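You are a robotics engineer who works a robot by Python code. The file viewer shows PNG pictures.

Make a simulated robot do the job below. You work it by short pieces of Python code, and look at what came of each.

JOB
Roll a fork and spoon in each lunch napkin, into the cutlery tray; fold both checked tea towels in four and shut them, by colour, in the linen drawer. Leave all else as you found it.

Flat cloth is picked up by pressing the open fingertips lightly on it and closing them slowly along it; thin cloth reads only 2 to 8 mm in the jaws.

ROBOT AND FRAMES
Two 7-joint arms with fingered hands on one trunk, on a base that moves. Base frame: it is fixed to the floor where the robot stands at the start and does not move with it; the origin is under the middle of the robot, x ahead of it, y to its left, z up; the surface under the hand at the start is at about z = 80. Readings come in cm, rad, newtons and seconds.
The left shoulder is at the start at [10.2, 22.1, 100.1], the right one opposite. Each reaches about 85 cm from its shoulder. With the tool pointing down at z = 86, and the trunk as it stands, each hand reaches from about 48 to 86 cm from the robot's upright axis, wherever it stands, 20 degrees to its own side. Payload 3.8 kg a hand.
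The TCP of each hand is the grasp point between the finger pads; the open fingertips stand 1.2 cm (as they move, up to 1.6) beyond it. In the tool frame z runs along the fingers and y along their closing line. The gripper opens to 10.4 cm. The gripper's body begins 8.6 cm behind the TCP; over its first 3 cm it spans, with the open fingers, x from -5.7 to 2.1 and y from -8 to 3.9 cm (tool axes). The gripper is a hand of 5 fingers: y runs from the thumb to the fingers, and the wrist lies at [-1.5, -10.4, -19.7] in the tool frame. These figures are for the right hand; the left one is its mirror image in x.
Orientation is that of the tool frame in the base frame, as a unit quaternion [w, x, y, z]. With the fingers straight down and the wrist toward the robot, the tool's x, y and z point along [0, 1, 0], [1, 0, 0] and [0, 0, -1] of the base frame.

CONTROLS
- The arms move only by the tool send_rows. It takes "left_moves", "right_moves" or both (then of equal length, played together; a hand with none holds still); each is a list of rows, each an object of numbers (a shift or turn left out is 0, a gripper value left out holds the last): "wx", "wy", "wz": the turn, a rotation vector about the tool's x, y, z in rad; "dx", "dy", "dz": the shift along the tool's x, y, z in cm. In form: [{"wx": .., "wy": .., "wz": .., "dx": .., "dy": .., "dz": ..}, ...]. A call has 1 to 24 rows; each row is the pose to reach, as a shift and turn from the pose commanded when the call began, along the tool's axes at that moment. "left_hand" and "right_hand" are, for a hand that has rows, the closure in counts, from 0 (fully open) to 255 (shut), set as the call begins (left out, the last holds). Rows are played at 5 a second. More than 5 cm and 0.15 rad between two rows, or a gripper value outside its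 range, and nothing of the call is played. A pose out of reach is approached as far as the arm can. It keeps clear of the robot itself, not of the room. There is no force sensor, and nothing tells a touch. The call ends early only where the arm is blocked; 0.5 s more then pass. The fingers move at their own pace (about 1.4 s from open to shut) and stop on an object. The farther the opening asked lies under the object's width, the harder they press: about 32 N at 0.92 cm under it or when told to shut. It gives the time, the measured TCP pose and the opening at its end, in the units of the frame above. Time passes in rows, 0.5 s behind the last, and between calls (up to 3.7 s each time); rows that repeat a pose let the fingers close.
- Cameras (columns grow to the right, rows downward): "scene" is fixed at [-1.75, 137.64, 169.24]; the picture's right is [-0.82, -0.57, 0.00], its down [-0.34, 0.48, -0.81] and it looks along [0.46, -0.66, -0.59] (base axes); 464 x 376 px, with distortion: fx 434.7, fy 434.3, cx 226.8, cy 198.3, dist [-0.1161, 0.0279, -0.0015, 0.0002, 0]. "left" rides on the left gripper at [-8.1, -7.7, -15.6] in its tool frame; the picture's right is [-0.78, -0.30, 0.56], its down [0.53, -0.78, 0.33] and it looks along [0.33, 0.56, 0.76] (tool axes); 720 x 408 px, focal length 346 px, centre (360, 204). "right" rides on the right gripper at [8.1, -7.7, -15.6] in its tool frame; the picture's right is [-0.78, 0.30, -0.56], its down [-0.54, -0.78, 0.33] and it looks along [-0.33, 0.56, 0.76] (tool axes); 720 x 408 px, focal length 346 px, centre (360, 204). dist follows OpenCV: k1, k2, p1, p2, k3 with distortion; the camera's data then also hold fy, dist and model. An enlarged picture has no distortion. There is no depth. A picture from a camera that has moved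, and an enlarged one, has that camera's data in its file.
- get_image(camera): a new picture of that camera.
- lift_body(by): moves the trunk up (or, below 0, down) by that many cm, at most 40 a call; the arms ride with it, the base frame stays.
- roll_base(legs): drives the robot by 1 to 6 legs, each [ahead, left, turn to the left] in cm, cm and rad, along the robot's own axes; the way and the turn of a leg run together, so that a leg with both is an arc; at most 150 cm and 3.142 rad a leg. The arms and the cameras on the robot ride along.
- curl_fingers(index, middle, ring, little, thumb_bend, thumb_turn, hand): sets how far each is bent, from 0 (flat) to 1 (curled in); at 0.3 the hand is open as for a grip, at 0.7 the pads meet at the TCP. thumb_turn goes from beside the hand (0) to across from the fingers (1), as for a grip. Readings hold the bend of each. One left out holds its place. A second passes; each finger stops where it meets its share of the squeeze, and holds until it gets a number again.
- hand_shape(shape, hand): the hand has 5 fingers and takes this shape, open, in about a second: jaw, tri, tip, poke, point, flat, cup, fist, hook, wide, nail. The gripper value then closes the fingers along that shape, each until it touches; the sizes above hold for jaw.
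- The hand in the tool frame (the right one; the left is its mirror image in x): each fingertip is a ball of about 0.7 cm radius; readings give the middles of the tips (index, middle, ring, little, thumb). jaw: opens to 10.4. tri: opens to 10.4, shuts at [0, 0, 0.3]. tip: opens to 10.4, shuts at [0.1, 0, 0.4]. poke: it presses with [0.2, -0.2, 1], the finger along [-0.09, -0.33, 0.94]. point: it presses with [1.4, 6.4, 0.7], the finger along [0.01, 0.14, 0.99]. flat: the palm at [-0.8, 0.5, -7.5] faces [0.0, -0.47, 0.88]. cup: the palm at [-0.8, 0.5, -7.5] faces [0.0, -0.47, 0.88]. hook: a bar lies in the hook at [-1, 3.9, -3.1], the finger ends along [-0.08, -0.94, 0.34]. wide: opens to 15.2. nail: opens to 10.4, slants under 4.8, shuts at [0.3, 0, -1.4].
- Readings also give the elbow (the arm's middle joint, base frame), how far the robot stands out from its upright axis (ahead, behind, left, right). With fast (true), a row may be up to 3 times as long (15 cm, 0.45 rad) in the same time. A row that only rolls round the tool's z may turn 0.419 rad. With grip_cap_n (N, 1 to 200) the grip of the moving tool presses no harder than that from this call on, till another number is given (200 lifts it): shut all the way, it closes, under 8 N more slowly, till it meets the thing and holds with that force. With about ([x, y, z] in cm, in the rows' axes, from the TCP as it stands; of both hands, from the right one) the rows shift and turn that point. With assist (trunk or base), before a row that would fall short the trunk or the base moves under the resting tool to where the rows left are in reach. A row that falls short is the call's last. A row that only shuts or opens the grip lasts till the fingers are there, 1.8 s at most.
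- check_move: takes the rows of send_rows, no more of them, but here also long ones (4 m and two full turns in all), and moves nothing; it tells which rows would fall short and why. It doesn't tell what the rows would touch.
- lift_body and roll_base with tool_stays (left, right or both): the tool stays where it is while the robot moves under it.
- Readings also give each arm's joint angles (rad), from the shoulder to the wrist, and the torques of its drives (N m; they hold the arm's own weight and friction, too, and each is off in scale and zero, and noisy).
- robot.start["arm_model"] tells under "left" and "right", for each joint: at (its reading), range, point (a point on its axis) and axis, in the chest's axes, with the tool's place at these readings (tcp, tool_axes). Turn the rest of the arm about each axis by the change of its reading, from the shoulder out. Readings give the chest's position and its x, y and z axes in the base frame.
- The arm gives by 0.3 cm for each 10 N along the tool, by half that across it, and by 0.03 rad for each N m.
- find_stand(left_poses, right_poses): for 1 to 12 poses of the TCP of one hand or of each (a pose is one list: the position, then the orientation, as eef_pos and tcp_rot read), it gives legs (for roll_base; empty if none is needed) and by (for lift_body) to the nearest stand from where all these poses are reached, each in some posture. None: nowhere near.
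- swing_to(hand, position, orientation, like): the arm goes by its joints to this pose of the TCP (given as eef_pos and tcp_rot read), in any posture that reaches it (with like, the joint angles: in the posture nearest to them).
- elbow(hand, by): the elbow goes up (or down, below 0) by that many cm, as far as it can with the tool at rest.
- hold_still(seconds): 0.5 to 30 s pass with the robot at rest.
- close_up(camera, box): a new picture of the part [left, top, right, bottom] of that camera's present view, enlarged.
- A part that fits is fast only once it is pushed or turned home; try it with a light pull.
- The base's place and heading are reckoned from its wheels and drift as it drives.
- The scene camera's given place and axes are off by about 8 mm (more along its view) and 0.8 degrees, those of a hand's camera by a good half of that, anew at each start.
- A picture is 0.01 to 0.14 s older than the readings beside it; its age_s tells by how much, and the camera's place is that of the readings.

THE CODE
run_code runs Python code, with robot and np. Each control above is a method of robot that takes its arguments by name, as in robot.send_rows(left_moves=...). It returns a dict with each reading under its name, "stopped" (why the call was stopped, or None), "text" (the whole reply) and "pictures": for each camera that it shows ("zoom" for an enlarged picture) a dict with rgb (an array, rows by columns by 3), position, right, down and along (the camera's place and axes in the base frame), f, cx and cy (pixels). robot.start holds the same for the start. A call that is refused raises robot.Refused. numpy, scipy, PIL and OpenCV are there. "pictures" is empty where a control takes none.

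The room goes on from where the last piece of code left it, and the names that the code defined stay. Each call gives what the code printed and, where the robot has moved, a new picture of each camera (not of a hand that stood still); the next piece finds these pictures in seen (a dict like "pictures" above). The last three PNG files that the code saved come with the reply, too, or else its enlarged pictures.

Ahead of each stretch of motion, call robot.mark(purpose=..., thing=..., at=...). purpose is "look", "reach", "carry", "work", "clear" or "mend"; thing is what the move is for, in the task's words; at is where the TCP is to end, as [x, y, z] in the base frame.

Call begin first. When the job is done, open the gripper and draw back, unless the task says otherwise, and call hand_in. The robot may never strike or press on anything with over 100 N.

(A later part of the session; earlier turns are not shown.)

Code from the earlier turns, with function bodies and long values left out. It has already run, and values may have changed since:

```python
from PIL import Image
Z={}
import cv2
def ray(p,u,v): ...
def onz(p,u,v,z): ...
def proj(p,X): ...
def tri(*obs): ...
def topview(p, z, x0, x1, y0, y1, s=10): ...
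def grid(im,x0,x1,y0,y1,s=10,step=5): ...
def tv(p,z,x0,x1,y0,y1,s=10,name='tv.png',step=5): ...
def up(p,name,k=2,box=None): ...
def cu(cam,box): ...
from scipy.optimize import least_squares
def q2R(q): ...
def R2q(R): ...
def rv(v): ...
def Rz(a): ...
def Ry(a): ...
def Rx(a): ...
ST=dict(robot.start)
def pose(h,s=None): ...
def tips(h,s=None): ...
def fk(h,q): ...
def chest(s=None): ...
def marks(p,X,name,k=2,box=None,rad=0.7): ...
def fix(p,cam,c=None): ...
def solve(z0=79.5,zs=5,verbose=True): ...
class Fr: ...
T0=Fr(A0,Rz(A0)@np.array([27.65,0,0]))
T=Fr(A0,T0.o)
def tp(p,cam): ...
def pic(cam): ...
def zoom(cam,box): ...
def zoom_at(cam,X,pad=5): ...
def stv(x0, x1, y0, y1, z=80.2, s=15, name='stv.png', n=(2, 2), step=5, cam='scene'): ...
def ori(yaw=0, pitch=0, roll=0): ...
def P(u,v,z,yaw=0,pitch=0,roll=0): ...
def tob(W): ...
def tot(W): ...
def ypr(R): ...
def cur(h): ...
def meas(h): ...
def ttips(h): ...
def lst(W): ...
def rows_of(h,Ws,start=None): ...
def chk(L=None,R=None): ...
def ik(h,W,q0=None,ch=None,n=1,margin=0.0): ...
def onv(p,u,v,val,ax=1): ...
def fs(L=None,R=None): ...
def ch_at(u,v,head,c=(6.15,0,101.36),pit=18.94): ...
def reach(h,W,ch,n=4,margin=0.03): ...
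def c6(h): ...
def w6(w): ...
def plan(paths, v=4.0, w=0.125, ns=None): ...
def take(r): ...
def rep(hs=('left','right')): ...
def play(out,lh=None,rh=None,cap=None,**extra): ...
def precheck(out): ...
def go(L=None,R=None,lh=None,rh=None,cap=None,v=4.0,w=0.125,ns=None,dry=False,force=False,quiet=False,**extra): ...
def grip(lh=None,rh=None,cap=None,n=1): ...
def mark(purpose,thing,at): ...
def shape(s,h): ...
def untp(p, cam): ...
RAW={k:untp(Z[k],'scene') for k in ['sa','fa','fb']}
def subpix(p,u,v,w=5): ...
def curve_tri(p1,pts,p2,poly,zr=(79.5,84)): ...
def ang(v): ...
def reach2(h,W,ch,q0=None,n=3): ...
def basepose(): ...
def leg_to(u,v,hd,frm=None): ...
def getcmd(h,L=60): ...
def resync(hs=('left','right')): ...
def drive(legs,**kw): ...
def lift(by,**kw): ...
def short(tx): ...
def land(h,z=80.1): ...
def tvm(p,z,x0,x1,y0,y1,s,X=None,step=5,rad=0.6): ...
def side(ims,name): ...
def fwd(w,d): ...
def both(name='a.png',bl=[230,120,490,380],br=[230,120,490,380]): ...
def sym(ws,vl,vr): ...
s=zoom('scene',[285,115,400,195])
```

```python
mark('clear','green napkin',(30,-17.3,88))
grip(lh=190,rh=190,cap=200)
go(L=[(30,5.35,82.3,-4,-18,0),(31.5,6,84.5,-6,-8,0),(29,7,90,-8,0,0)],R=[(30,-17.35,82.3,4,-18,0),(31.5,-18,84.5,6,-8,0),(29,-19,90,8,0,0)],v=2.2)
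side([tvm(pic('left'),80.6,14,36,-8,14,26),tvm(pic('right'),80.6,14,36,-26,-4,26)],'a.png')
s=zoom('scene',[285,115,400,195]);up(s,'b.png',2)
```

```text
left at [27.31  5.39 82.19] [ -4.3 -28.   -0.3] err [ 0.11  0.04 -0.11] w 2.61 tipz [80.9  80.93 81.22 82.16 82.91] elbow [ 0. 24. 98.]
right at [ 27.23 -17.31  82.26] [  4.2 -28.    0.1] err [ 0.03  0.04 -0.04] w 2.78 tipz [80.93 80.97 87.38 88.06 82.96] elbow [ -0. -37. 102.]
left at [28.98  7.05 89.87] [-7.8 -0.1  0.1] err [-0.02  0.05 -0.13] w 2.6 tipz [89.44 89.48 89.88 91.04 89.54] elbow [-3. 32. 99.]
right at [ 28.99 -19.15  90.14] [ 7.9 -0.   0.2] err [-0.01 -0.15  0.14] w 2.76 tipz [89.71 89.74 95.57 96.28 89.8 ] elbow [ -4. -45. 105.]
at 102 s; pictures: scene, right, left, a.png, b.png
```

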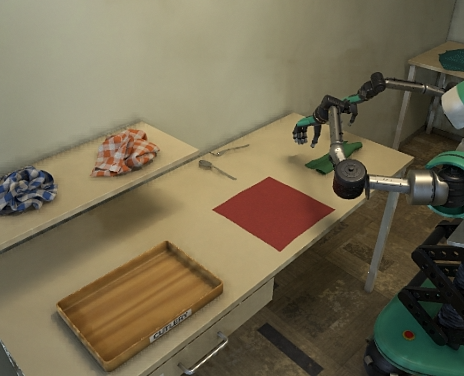

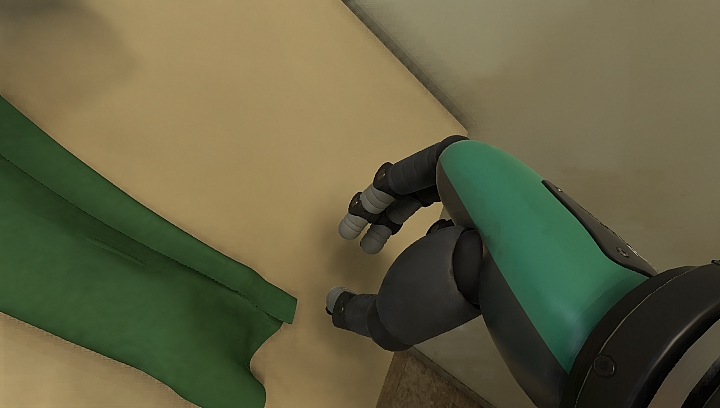

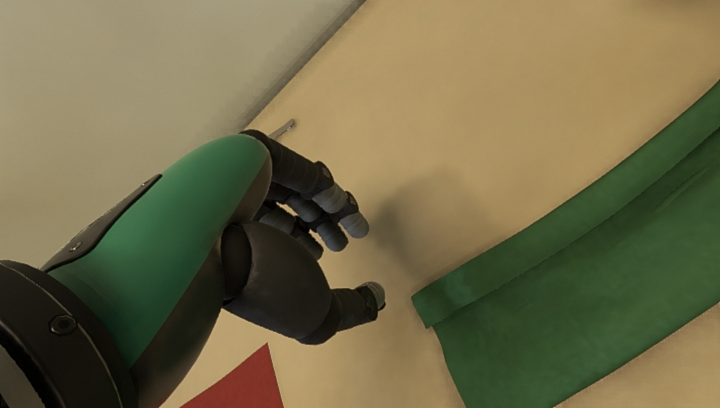

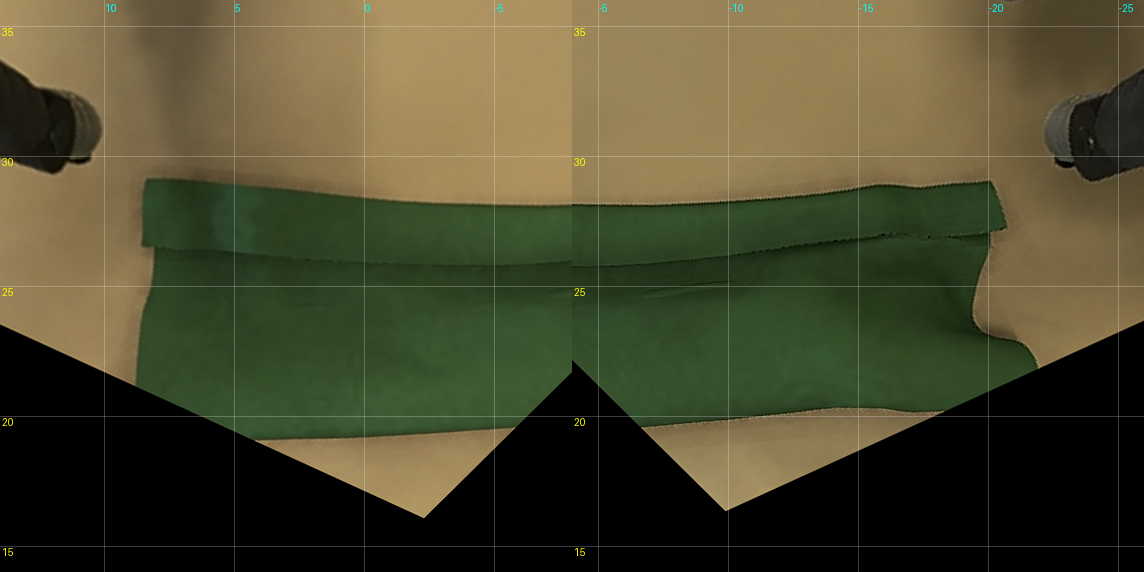

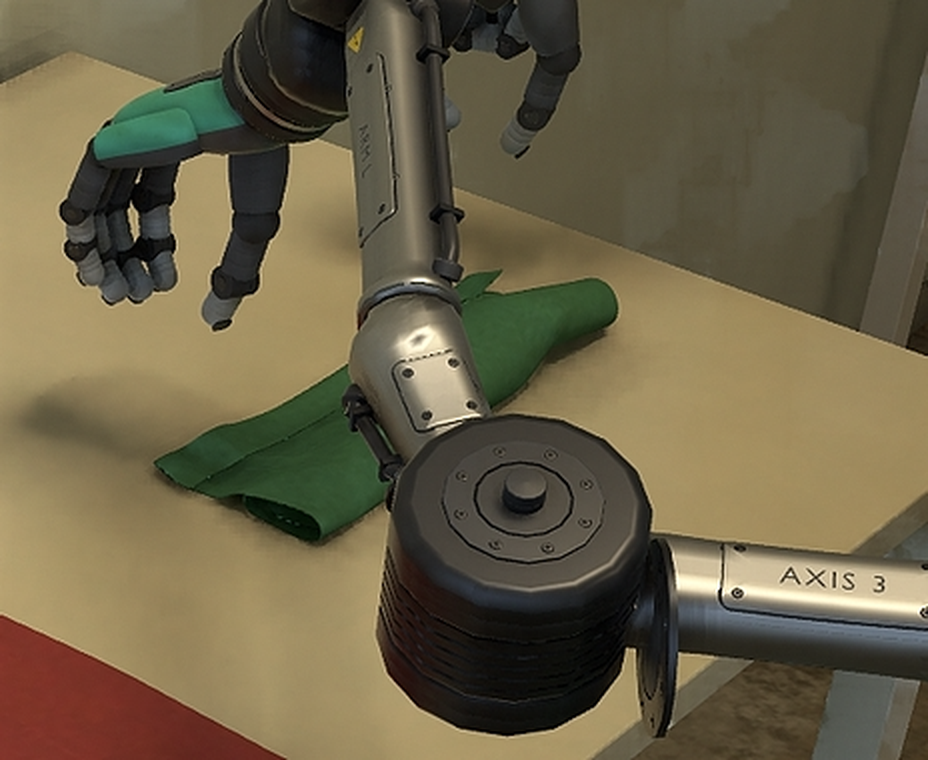

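```python
zb=tp(Z['b'],'scene')
for uw in (64,65,66):
    b=onv(zb,333,60,uw,0);print(b,onz(zb,463,122,b[2]))
fb=tp(RAW['fb'],'scene')
print('spoonB end',onz(fb,316,334,80.3),'junction',onz(fb,140,232,81.7),'tip',onz(fb,47,195,81.35))
f2=tp(RAW['f2'],'right')
print('B end',tri((fb,416,77),(f2,477,362))[0],'neck',tri((fb,255,113),(f2,331,142))[0],'root',tri((fb,206,142),(f2,274,86))[0])
for st in [(-27,40,15),(-27,40,22),(-26,38,20),(-26,42,25)]:
    ch=ch_at(*st)
    print(st,'spoon',[reach2('right',P(56,35,81.3,90,12,-r),ch) for r in (0,10,20)],'fork',[reach2('right',P(58.3,20.5,81.1,-13,p,0),ch) for p in (0,8)],
          'put',[reach2('right',P(25,33.5,82.3,0,7,-r),ch) for r in (0,10,20)],reach2('right',P(24,38,82.8,0,0,0),ch))
```

```text
[ 64.    58.04 104.65] [ 34.83  57.34 104.65]
[ 65.   57.4 104.1] [ 35.59  56.69 104.1 ]
[ 66.    56.75 103.56] [ 36.34  56.04 103.56]
spoonB end [41.59 34.53 80.3 ] junction [53.35 35.44 81.7 ] tip [60.06 35.86 81.35]
B end [56.43 11.06 80.25] neck [58.95 21.4  80.96] root [59.55 24.65 80.27]
(-27, 40, 15) spoon [4.6, 2.4, 0.1] fork [0.0, 0.0] put [0.1, 0.0, 0.0] 0.0
(-27, 40, 22) spoon [3.2, 0.9, 0.0] fork [0.0, 0.0] put [2.1, 1.0, 0.0] 0.0
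(-26, 38, 20) spoon [2.9, 0.6, 0.0] fork [0.0, 0.0] put [1.6, 0.3, 0.0] 0.0
(-26, 42, 25) spoon [2.1, 0.0, 0.0] fork [0.0, 0.0] put [4.0, 3.1, 1.9] 1.8
at 102 s; pictures: none, as the robot has not moved
```

```python
mark('reach','spoon',(56.2,35.6,81.7))
go(L=[(18,15,93,-12,0,0),(8,23,95,-15,0,0)],R=[(30,-25,90.5,35,3,-7),(31,-33,90,62,6,-15)],rh=115,lh=120)
print(leg_to(-27.6,39,22))
drive([leg_to(-29.5,39,22)])
pr=pic('right');pl=pic('left')
tv(pr,80.07,0,70,0,70,s=12,name='a.png')
```

```text
left at [ 8.18 22.69 95.07] [-14.9   0.2   0.1] err [ 0.18 -0.31  0.07] w 5.25 tipz [94.67 94.69 95.1  96.23 94.74] elbow [-26.  45. 102.]
right at [ 31.09 -32.98  90.05] [ 62.2   6.2 -14.9] err [0.09 0.02 0.05] w 5.55 tipz [89.74 90.29 95.84 96.81 89.36] elbow [ -9. -51. 101.]
[19.189579211970365, 42.442202596051544, 0.38473154697137063]
stopped None base [-29.58  39.08  22.87] t 107.3
left at [ 2.39 83.78 95.06] [ 7.7 -0.   0. ] err [ 0.1   0.09 -0.06] w 5.25 tipz [94.65 94.66 95.07 96.2  94.74] elbow [-38.  91. 102.]
right at [45.08 41.05 90.16] [ 84.7   6.  -15.1] err [ 0.07 -0.05  0.08] w 5.57 tipz [89.84 90.38 95.96 96.93 89.49] elbow [ 15.   9. 101.]
at 107 s; pictures: scene, right, left, a.png
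```

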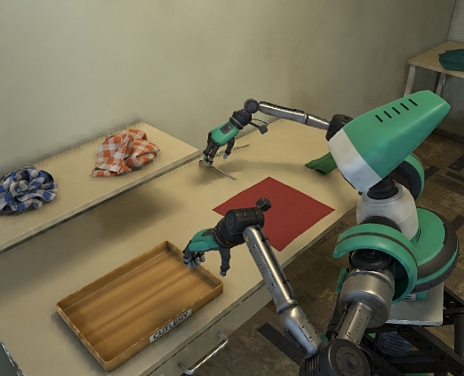

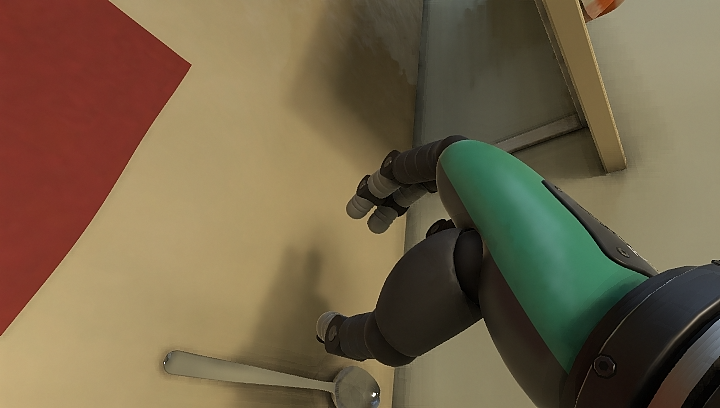

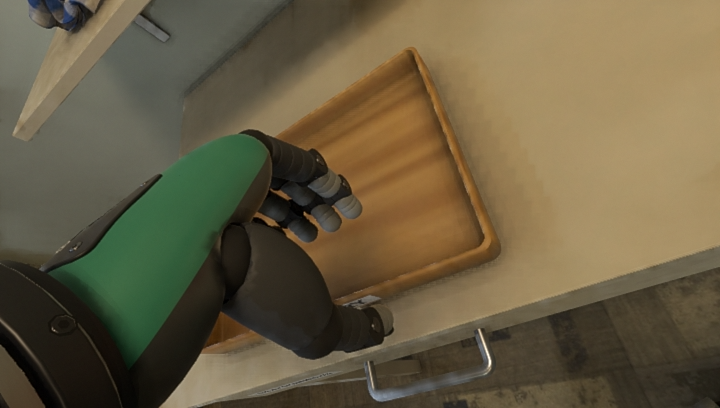

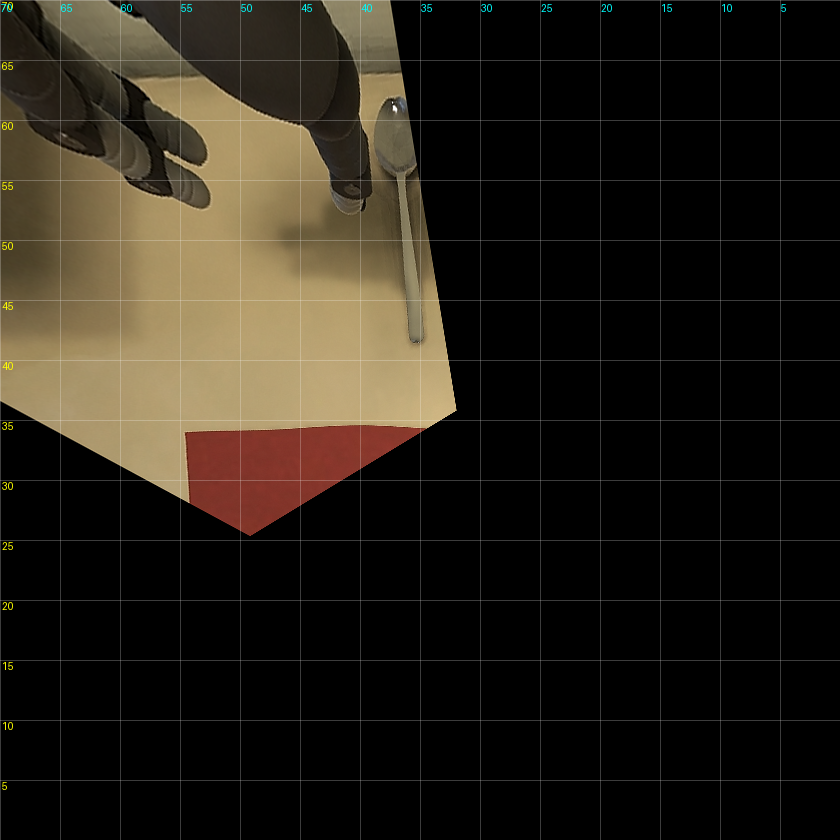

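```python
def reloc(pts=(),lines=()):
    # pts: (seen uv, true uv); lines: (seen uv, axis, value)
    b=np.array(basepose()[:2])
    def f(x):
        R=Rz(x[2])[:2,:2];g=lambda X:R@(np.array(X[:2])-b)+b+x[:2]
        r=[x[2]/1.0*.15,x[0]*.03,x[1]*.03]
        for a,t in pts: r+=list(g(a)-np.array(t[:2]))
        for a,ax,val in lines: r.append(g(a)[ax]-val)
        return r
    o=least_squares(f,np.zeros(3));x=o.x;print('shift',x,'res',o.fun[3:])
    R=Rz(x[2]);b3=np.r_[b,0];d=np.r_[x[:2],0]
    # new table coords t' = R(t-b)+b+d
    T.ang-=x[2];Rn=Rz(T.ang);T.o=T.o+T.R@b3-Rn@(b3+d);T.R=Rn
    print('base',np.round(basepose(),2))
RED_FL=T0.t([70.55,41.34,80.07]);print(RED_FL,T0.t([74.09,20.77,80.33]))
def edgepts(p,a,b,n=5,w=6,z=79.92):
    # strongest brightness step across the line a-b
    g=cv2.GaussianBlur(cv2.cvtColor(p['rgb'],cv2.COLOR_RGB2GRAY).astype(np.float32),(0,0),1);a=np.array(a,float);b=np.array(b,float)
    d=(b-a)/np.linalg.norm(b-a);nn=np.array([-d[1],d[0]]);out=[]
    for t in np.linspace(0,1,n):
        c=a+(b-a)*t;ss=np.arange(-w,w+.01,.25);al=np.arange(-4,5)
        X=c[None,None]+ss[:,None,None]*nn+al[None,:,None]*d
        val=cv2.remap(g,X[...,0].astype(np.float32),X[...,1].astype(np.float32),cv2.INTER_LINEAR).mean(1)
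        i=np.abs(np.gradient(val)).argmax();out.append(onz(p,*(c+ss[i]*nn),z))
    return out
up(pl,'a.png',3,box=(400,220,720,408))
E=edgepts(pl,(700,254),(420,333),w=4);print(np.array(E))
print(onz(pr,*subpix(pr,191,65),80.07),onz(pr,166,362,80.3))
```

```text
[33.81 53.93 80.07] [41.18 34.41 80.33]
[[ 0.03 67.01 79.92]
 [ 0.02 71.05 79.92]
 [-0.01 75.73 79.92]
 [-0.01 81.18 79.92]
 [-0.06 87.65 79.92]]
[33.96 54.58 80.07] [41.5  35.13 80.3 ]
at 107 s; pictures: a.png
```

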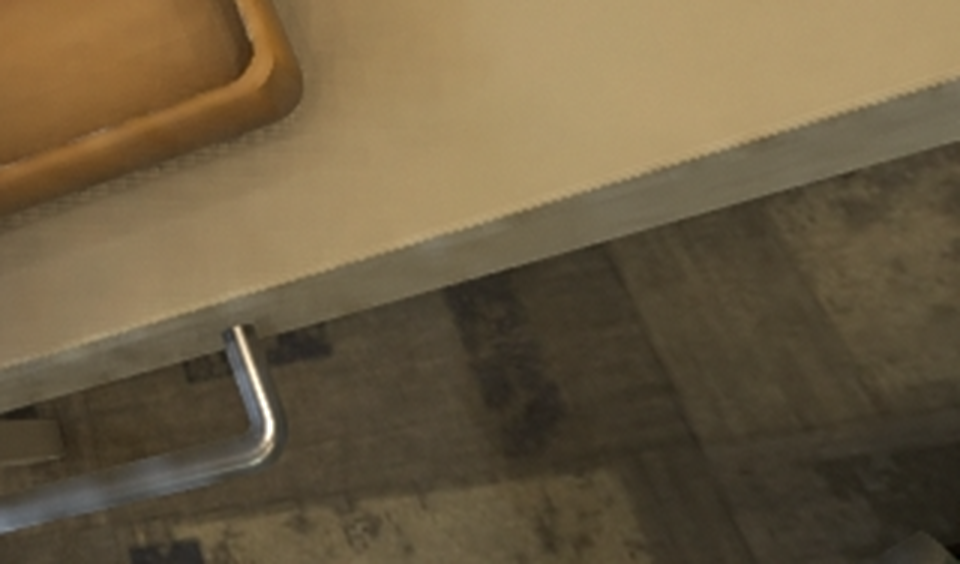

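```python
reloc(pts=[((33.96,54.58),RED_FL),((41.5,35.13),(41.3,34.41))],lines=[(e,0,0.0) for e in E[::2]])
pr=pic('right')
print('junction',tri((pr,333,387),(fb,140,232)),'end',tri((pr,168,362),(fb,316,334)))
for rl in (15,20,25,30):
    out=plan({'right':[(55.5,35.8,85,94,12,-rl),(56.2,35.6,81.7,94,12,-rl),(55,35.6,86,90,8,-rl),(26,34,86,5,5,-10),(25,33.5,82.3,0,7,-5)]})
    print(rl,[x[:200] for x in short(precheck(out))])
out=plan({'right':[(56,20.5,85,-13,0,0),(58.6,20.5,81.1,-13,0,0),(56,20.5,86,-13,0,0),(26,38,86,0,0,0),(24.5,38.5,82.7,0,0,0)]})
print(short(precheck(out)))
```

```text
shift [-0.19 -0.33 -0.3 ] res [ 0.04 -0.02 -0.01  0.02 -0.02 -0.01 -0.  ]
base [-29.77  38.75  22.58]
junction (array([53.31, 35.53, 81.83]), [0.08, 0.08]) end (array([41.49, 34.5 , 80.28]), [0.09, 0.09])
15 ['right hand would fall short: row 3, 4, 5 (row 3: the arm is stretched; short by 2.2 cm and 0.017 rad; another posture of the arm reaches the last pose; with assist the robot looks for a place from whi']
20 ['right hand would fall short: row 3, 4 (row 3: the arm is stretched; short by 0.4 cm and 0.0 rad; another posture of the arm reaches the last pose; with assist the robot looks for a place from which th']
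25 ['every row is in reach']
30 ['every row is in reach']
['every row is in reach']
at 107 s; pictures: scene
```

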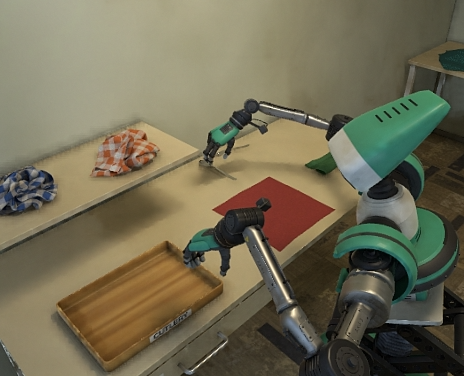

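```python
go(R=[(54,36.2,85.5,93,12,-23),(55.95,35.8,83.2,95,12,-25)],v=3)
p=zoom('right',[200,150,500,400]);up(p,'a.png',1.4)
s=zoom('scene',[190,140,240,185]);marks(s,ttips('right')[[0,1,4]],'b.png',k=2,rad=.65)
tvm(pic('right'),81.5,38,64,26,46,30,land('right')).save('c.png')
```

```text
right at [55.85 35.85 83.05] [ 95.   12.2 -25. ] err [-0.1   0.05 -0.15] w 5.57 tipz [83.01 83.82 88.76 89.84 82.02] elbow [17. 18. 98.]
at 109 s; pictures: scene, right, a.png, b.png, c.png
```

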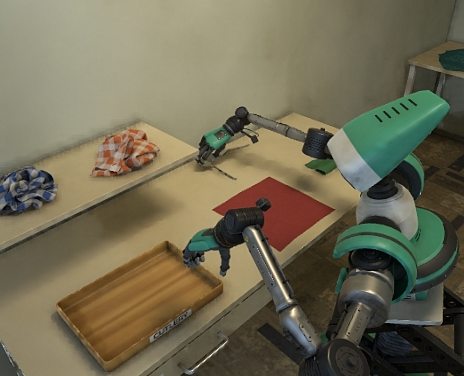

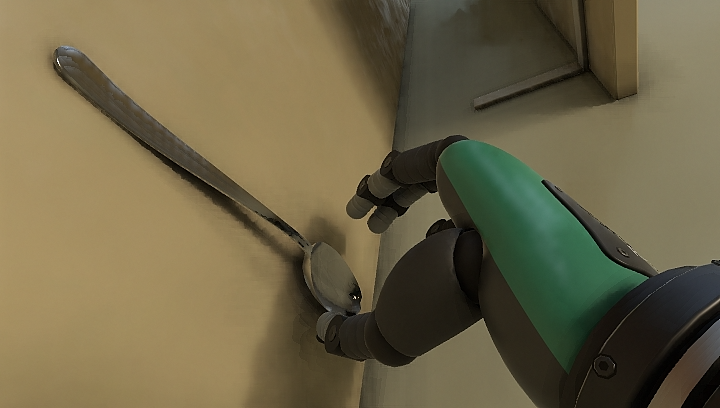

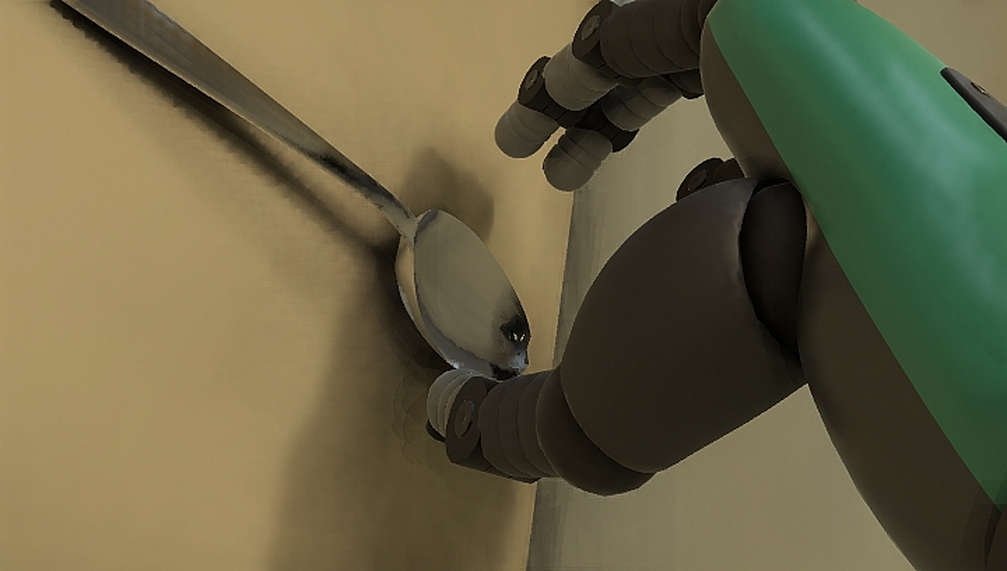

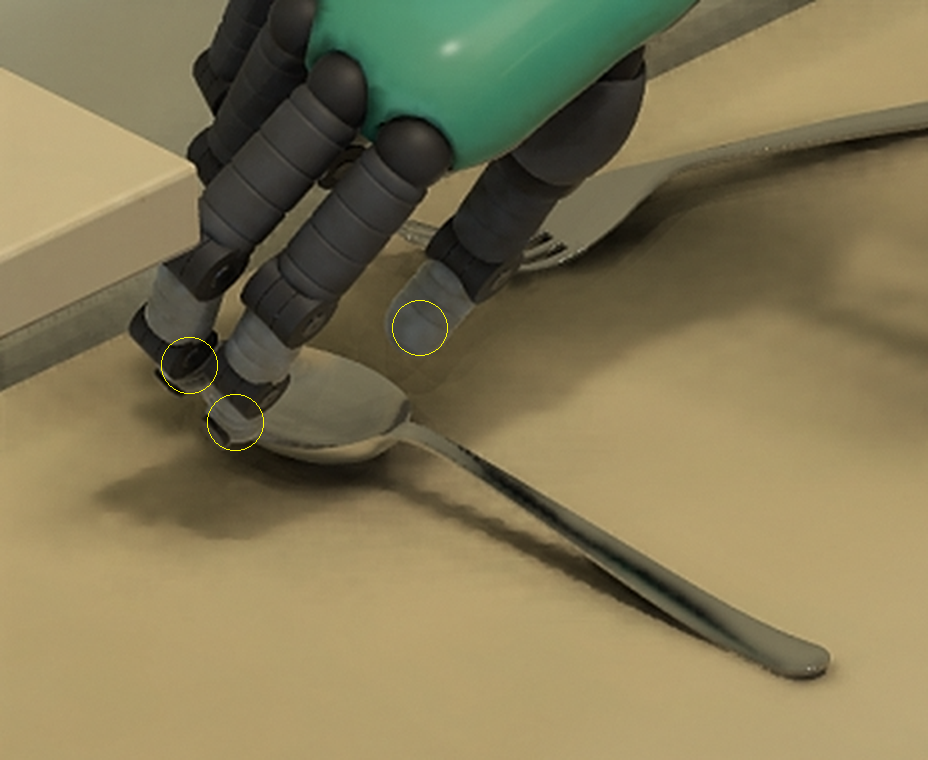

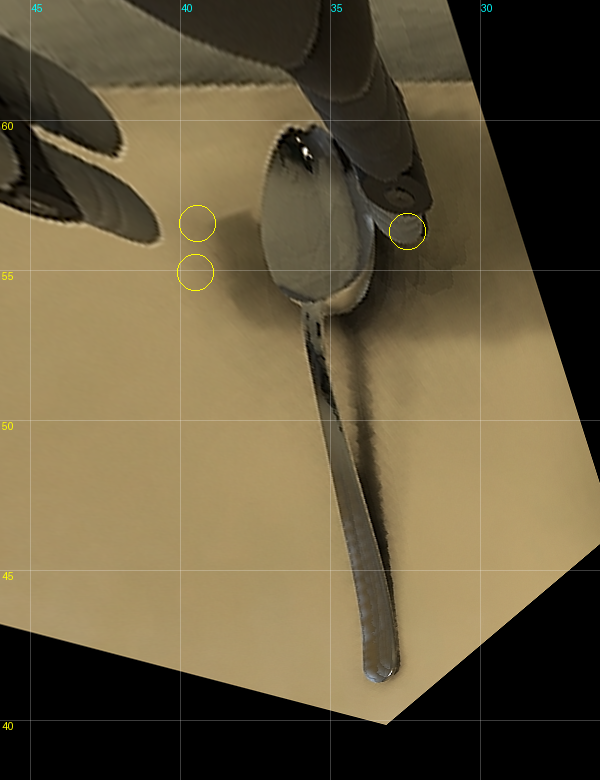

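```python
print(tri((p,413/1.4,222/1.4),(s,408/2,428/2)))
go(R=[(56.05,35.55,81.85,95,12,-25)],v=0.7)
go(R=[(56.05,35.55,81.85,95,12,-25)],rh=255,cap=9,ns=[8])
print(ST['right_fingertips'])
p=zoom('right',[200,150,500,400]);up(p,'a.png',1.4)
s=zoom('scene',[190,140,240,185]);up(s,'b.png',2)
```

```text
(array([53.46, 35.47, 81.76]), [0.02, 0.02])
right at [56.06 35.48 81.95] [ 94.8  12.  -25.1] err [ 0.01 -0.07  0.1 ] w 5.57 tipz [81.9  82.72 87.67 88.75 81.  ] elbow [18. 19. 98.]
right at [56.06 35.43 81.84] [ 94.8  12.  -25.1] err [ 0.01 -0.12 -0.01] w 1.24 tipz [81.56 82.   87.89 88.84 81.4 ] elbow [18. 19. 98.]
[[0.82, 1.44, 0.27], [-0.97, 0.08, 0.29], [-2.46, -0.69, -5.84], [-3.53, -0.82, -6.44], [0.01, -1.41, 0.16]]
at 112 s; pictures: scene, right, a.png, b.png
```

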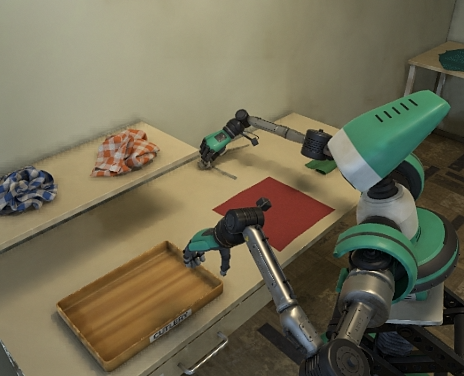

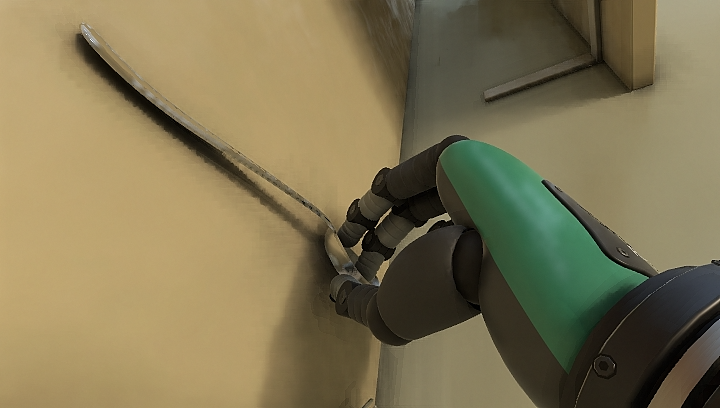

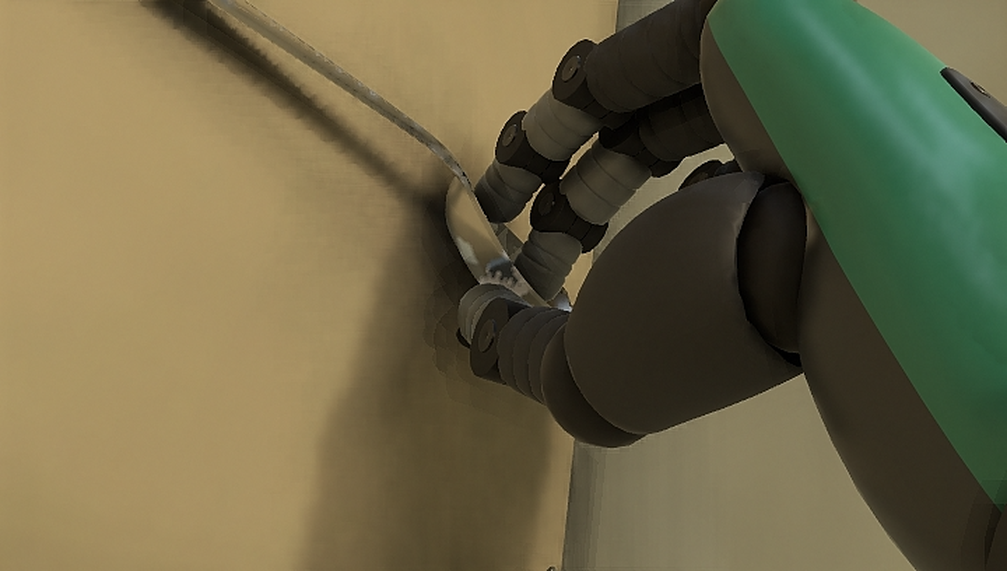

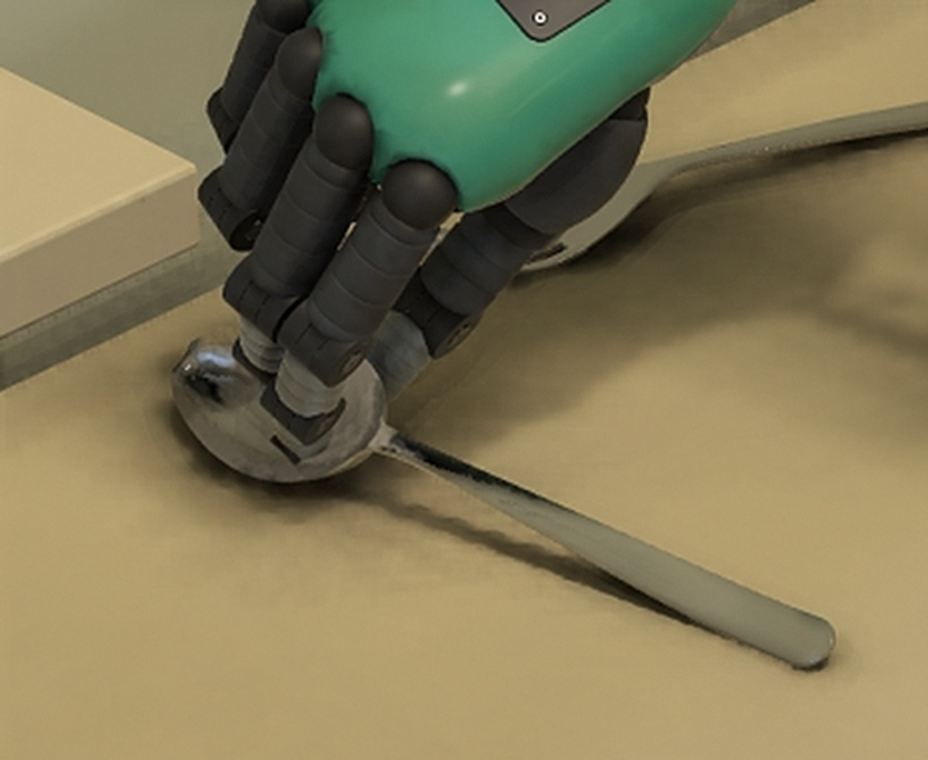

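```python
mark('carry','spoon',(25,33.5,82.3))
go(R=[(55.9,35.55,82.8,95,12,-25),(55,35.5,85,95,10,-22)],v=0.7)
print(ST['right_fingertips'])
p=zoom('right',[20,0,500,400]);up(p,'a.png',1.4)
s=zoom('scene',[190,135,245,185]);up(s,'b.png',2)
```

```text
right at [55.05 35.4  85.17] [ 94.7   9.9 -22. ] err [ 0.05 -0.1   0.17] w 0.35 tipz [84.71 85.04 92.09 92.87 84.79] elbow [ 17.  19. 100.]
[[0.82, 0.78, 0.32], [-0.96, -0.09, 0.51], [-2.44, -0.37, -6.66], [-3.73, -0.57, -7.03], [0.07, -1.15, 0.17]]
at 114 s; pictures: scene, right, a.png, b.png
```

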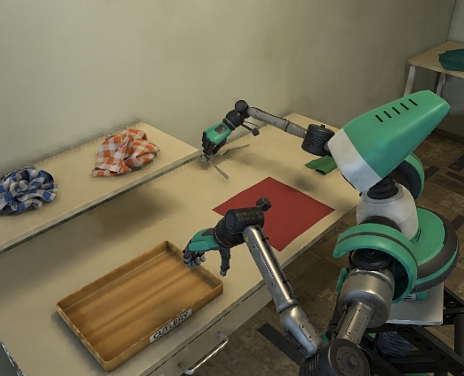

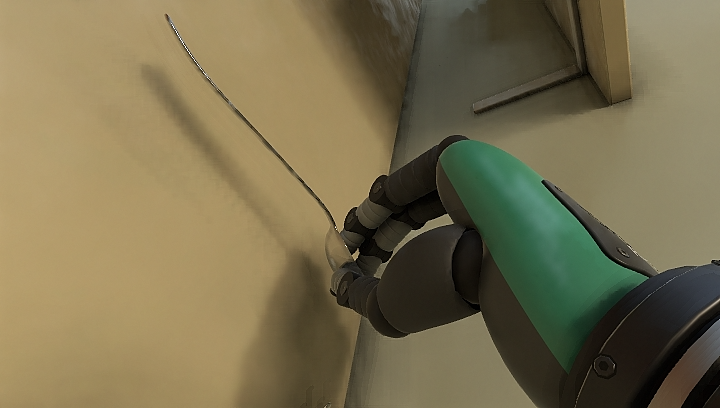

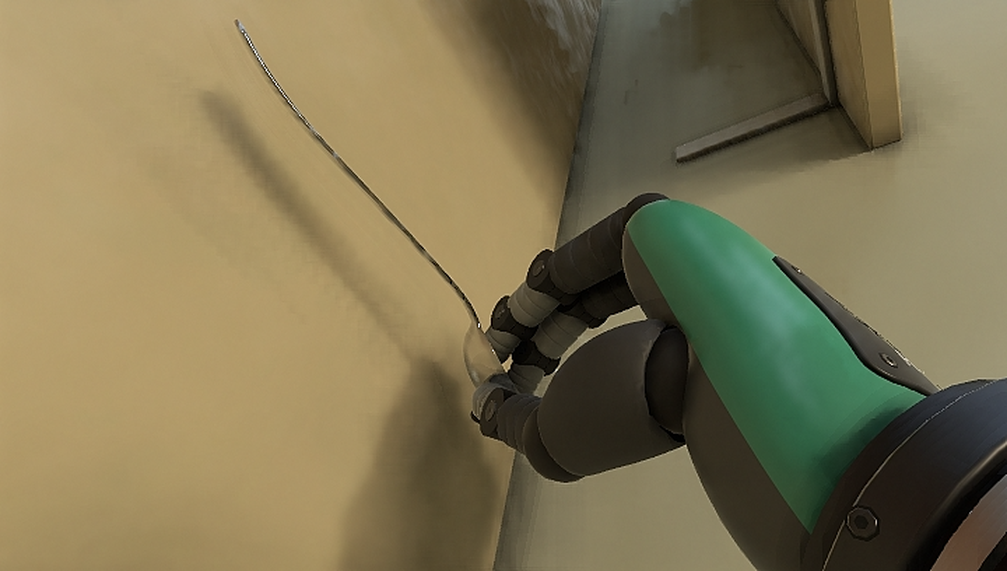

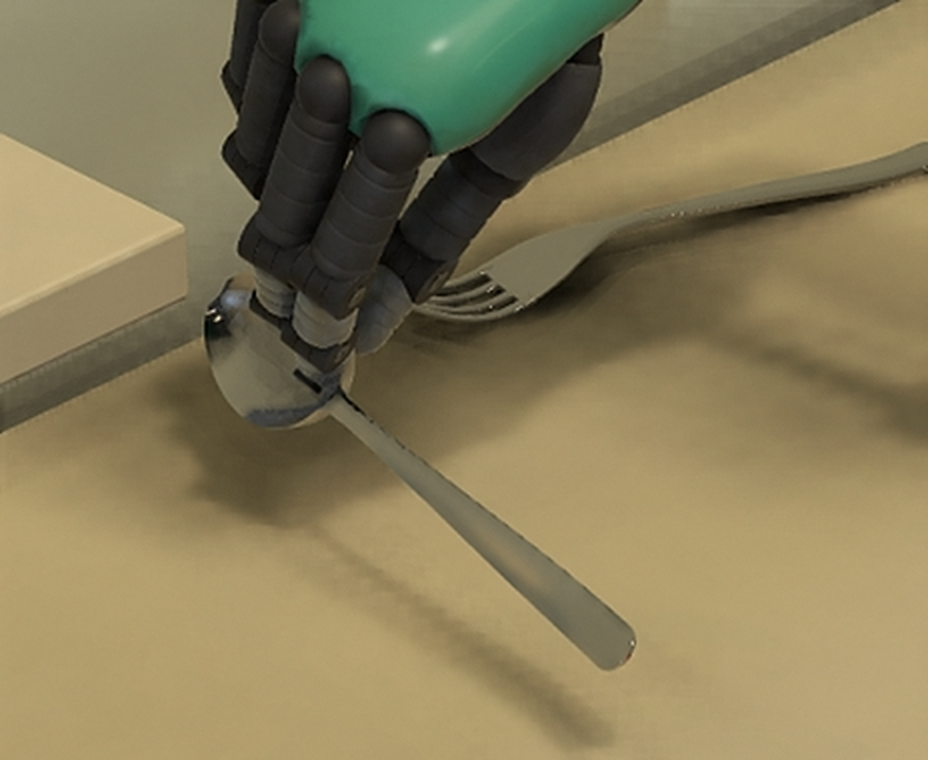

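```python
e,r1=tri((p,238/1.4,22/1.4),(s,627/2,654/2));j,r2=tri((p,480/1.4,330/1.4),(s,337/2,403/2));print(e,r1,j,r2)
pm,Rm=meas('right');eT=Rm.T@(e-pm);jT=Rm.T@(j-pm);print(eT,jT)
def fit_axis(aT,pitch,angle=0,slope=-0.1):
    def f(x):
        d=ori(x[0],pitch,x[1])@aT;return [ang(d)-angle,50*(d[2]/np.linalg.norm(d[:2])-slope)]
    return least_squares(f,[0,0]).x
yw,rl=fit_axis(eT-jT,6,0,-0.1);print(yw,rl)
Rp=ori(yw,6,rl);bc=jT+(jT-eT)/np.linalg.norm(jT-eT)*3.0;print(Rp@eT,Rp@jT,Rp@bc)
W=np.array([24.6,33.5,83.4])-Rp@bc*[1,1,0];W[0]+=0.6;print(W)
pa=dict(R=[(50,36,87,90,8,-20),(28,34.5,87,yw+12,6,rl),(*W,yw,6,rl)])
go(**pa,dry=True)
print(short(chk(R=[P(*W,yw,6,rl),P(W[0],W[1],81.6,yw,6,rl)])))
```

```text
[40.88 38.98 83.09] [0.07, 0.07] [53.51 36.83 84.26] [0.24, 0.24]
[13.9   4.3  -2.52] [1.75 1.38 0.55]
13.908982514008319 -21.481575917702482
[ 1.1  14.55 -2.28] [ 1.1   1.75 -1.  ] [ 1.1  -1.24 -0.7 ]
[24.1  34.74 83.4 ]
13 rows every row is in reach
right fingertips at the last pose, as now bent (base frame): [[58.6, 25.6, 82.9], [57.7, 23.9, 83.3], [56.6, 24.9, 90.4], [56.4, 23.9, 91.2], [56.6, 24.8, 83.1]]
['every row is in reach']
at 114 s; pictures: scene
```

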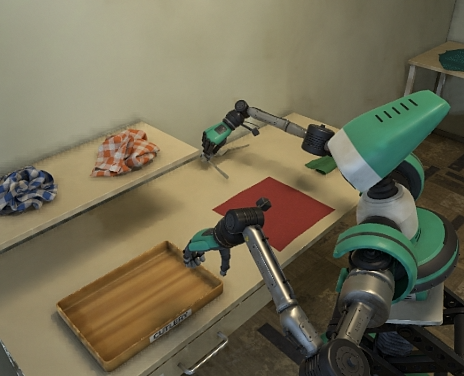

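```python
W[2]=83.8
mark('carry','spoon',(W[0],W[1],82.6))
go(R=[(50,36,87,90,8,-20),(26.5,34.7,87,yw+8,6,rl),(*W,yw,6,rl)])
print(ST['right_fingertips'])
p=zoom('right',[20,0,500,400]);up(p,'a.png',1.4)
s=zoom('scene',[225,165,315,235]);up(s,'b.png',2)
```

```text
right at [24.4  34.64 83.65] [ 13.8   6.1 -21.5] err [ 0.3  -0.1  -0.15] w 0.31 tipz [83.12 83.65 90.66 91.45 83.35] elbow [ 11.   4. 100.]
[[0.83, 0.84, 0.34], [-0.88, -0.1, 0.33], [-2.44, -0.37, -6.66], [-3.73, -0.57, -7.03], [0.07, -1.15, 0.17]]
at 117 s; pictures: scene, right, a.png, b.png
```

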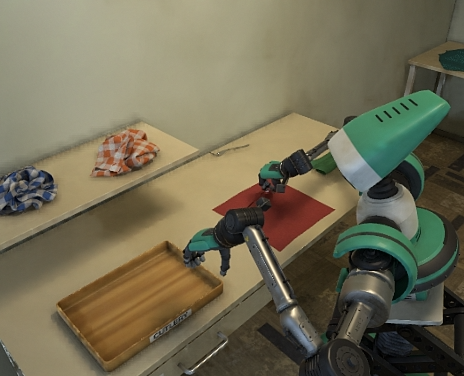

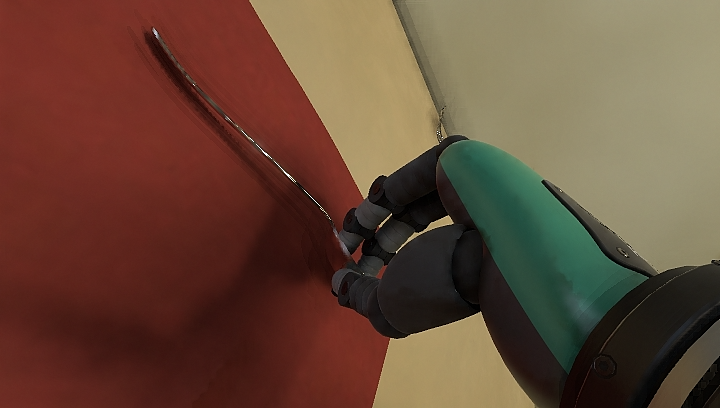

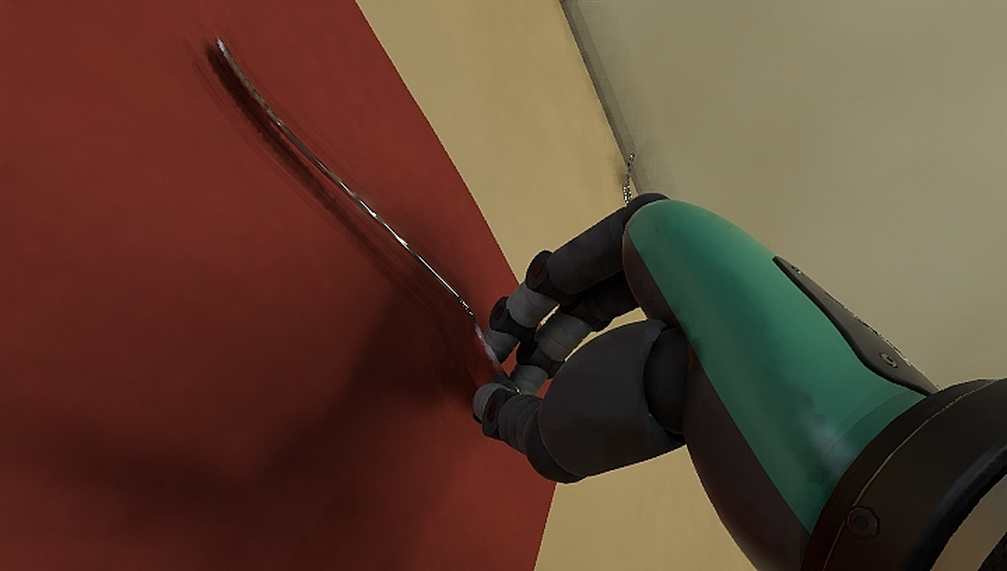

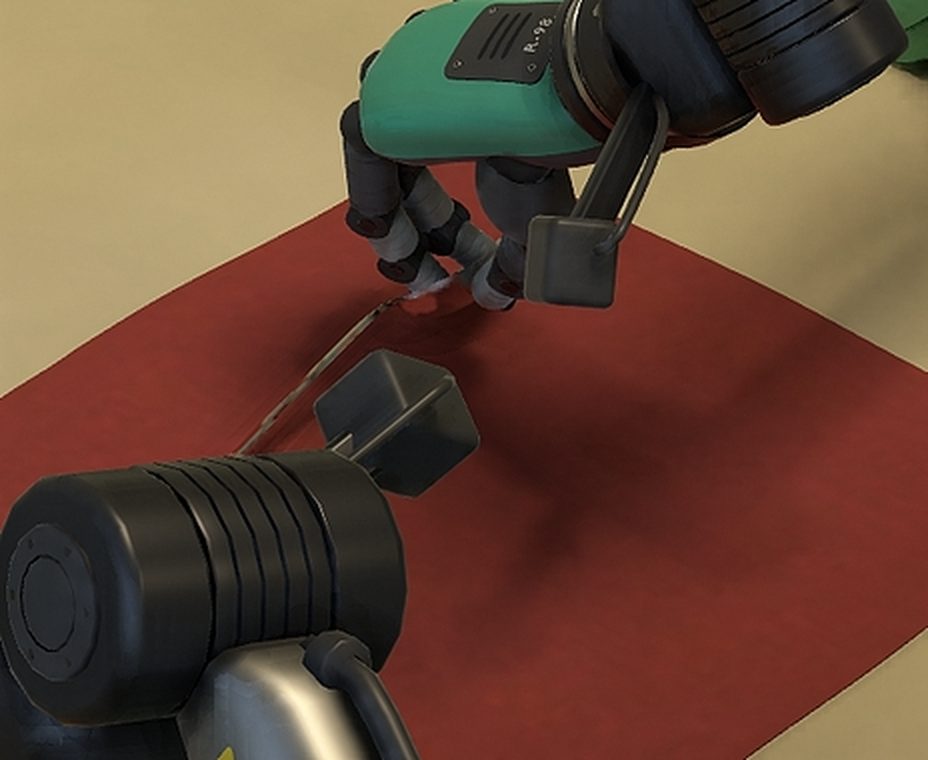

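```python
go(R=[(W[0]-.2,W[1],82.7,yw,6,rl+4)],v=0.6)
mark('clear','spoon',(W[0],W[1],87))
grip(rh=100,cap=200)
go(R=[(W[0]+.5,W[1],87,yw-3,4,rl+8)],v=2.2)
pS=pic('right');tvm(pS,80.8,14,38,22,56,26).save('c.png')
mark('reach','fork',(58.7,20.5,81.1))
go(R=[(42,27,88,-3,2,-4),(58.6,20.5,83.5,-13.5,0,2)],rh=200)
p=zoom('right',[100,100,480,380]);up(p,'a.png',1.6)
s=zoom('scene',[205,130,255,170]);up(s,'b.png',2)
```

```text
right at [23.88 34.77 82.6 ] [ 13.7   5.9 -17.6] err [-0.02  0.03 -0.1 ] w 0.31 tipz [82.11 82.54 89.61 90.33 82.3 ] elbow [ 11.   3. 100.]
right at [23.88 34.76 82.62] [ 13.6   5.9 -17.3] err [-0.01  0.02 -0.08] w 6.33 tipz [82.42 82.92 88.53 89.68 81.9 ] elbow [ 11.   3. 100.]
right at [24.75 34.67 87.12] [ 11.    3.7 -13.3] err [ 0.15 -0.07  0.12] w 6.37 tipz [86.82 87.21 93.01 93.9  86.54] elbow [ 10.   3. 101.]
right at [58.79 20.64 83.65] [-13.5   0.    1.9] err [0.19 0.14 0.15] w 2.2 tipz [83.29 83.19 89.09 89.7  83.37] elbow [ 16.  13. 100.]
at 124 s; pictures: scene, right, c.png, a.png, b.png
```

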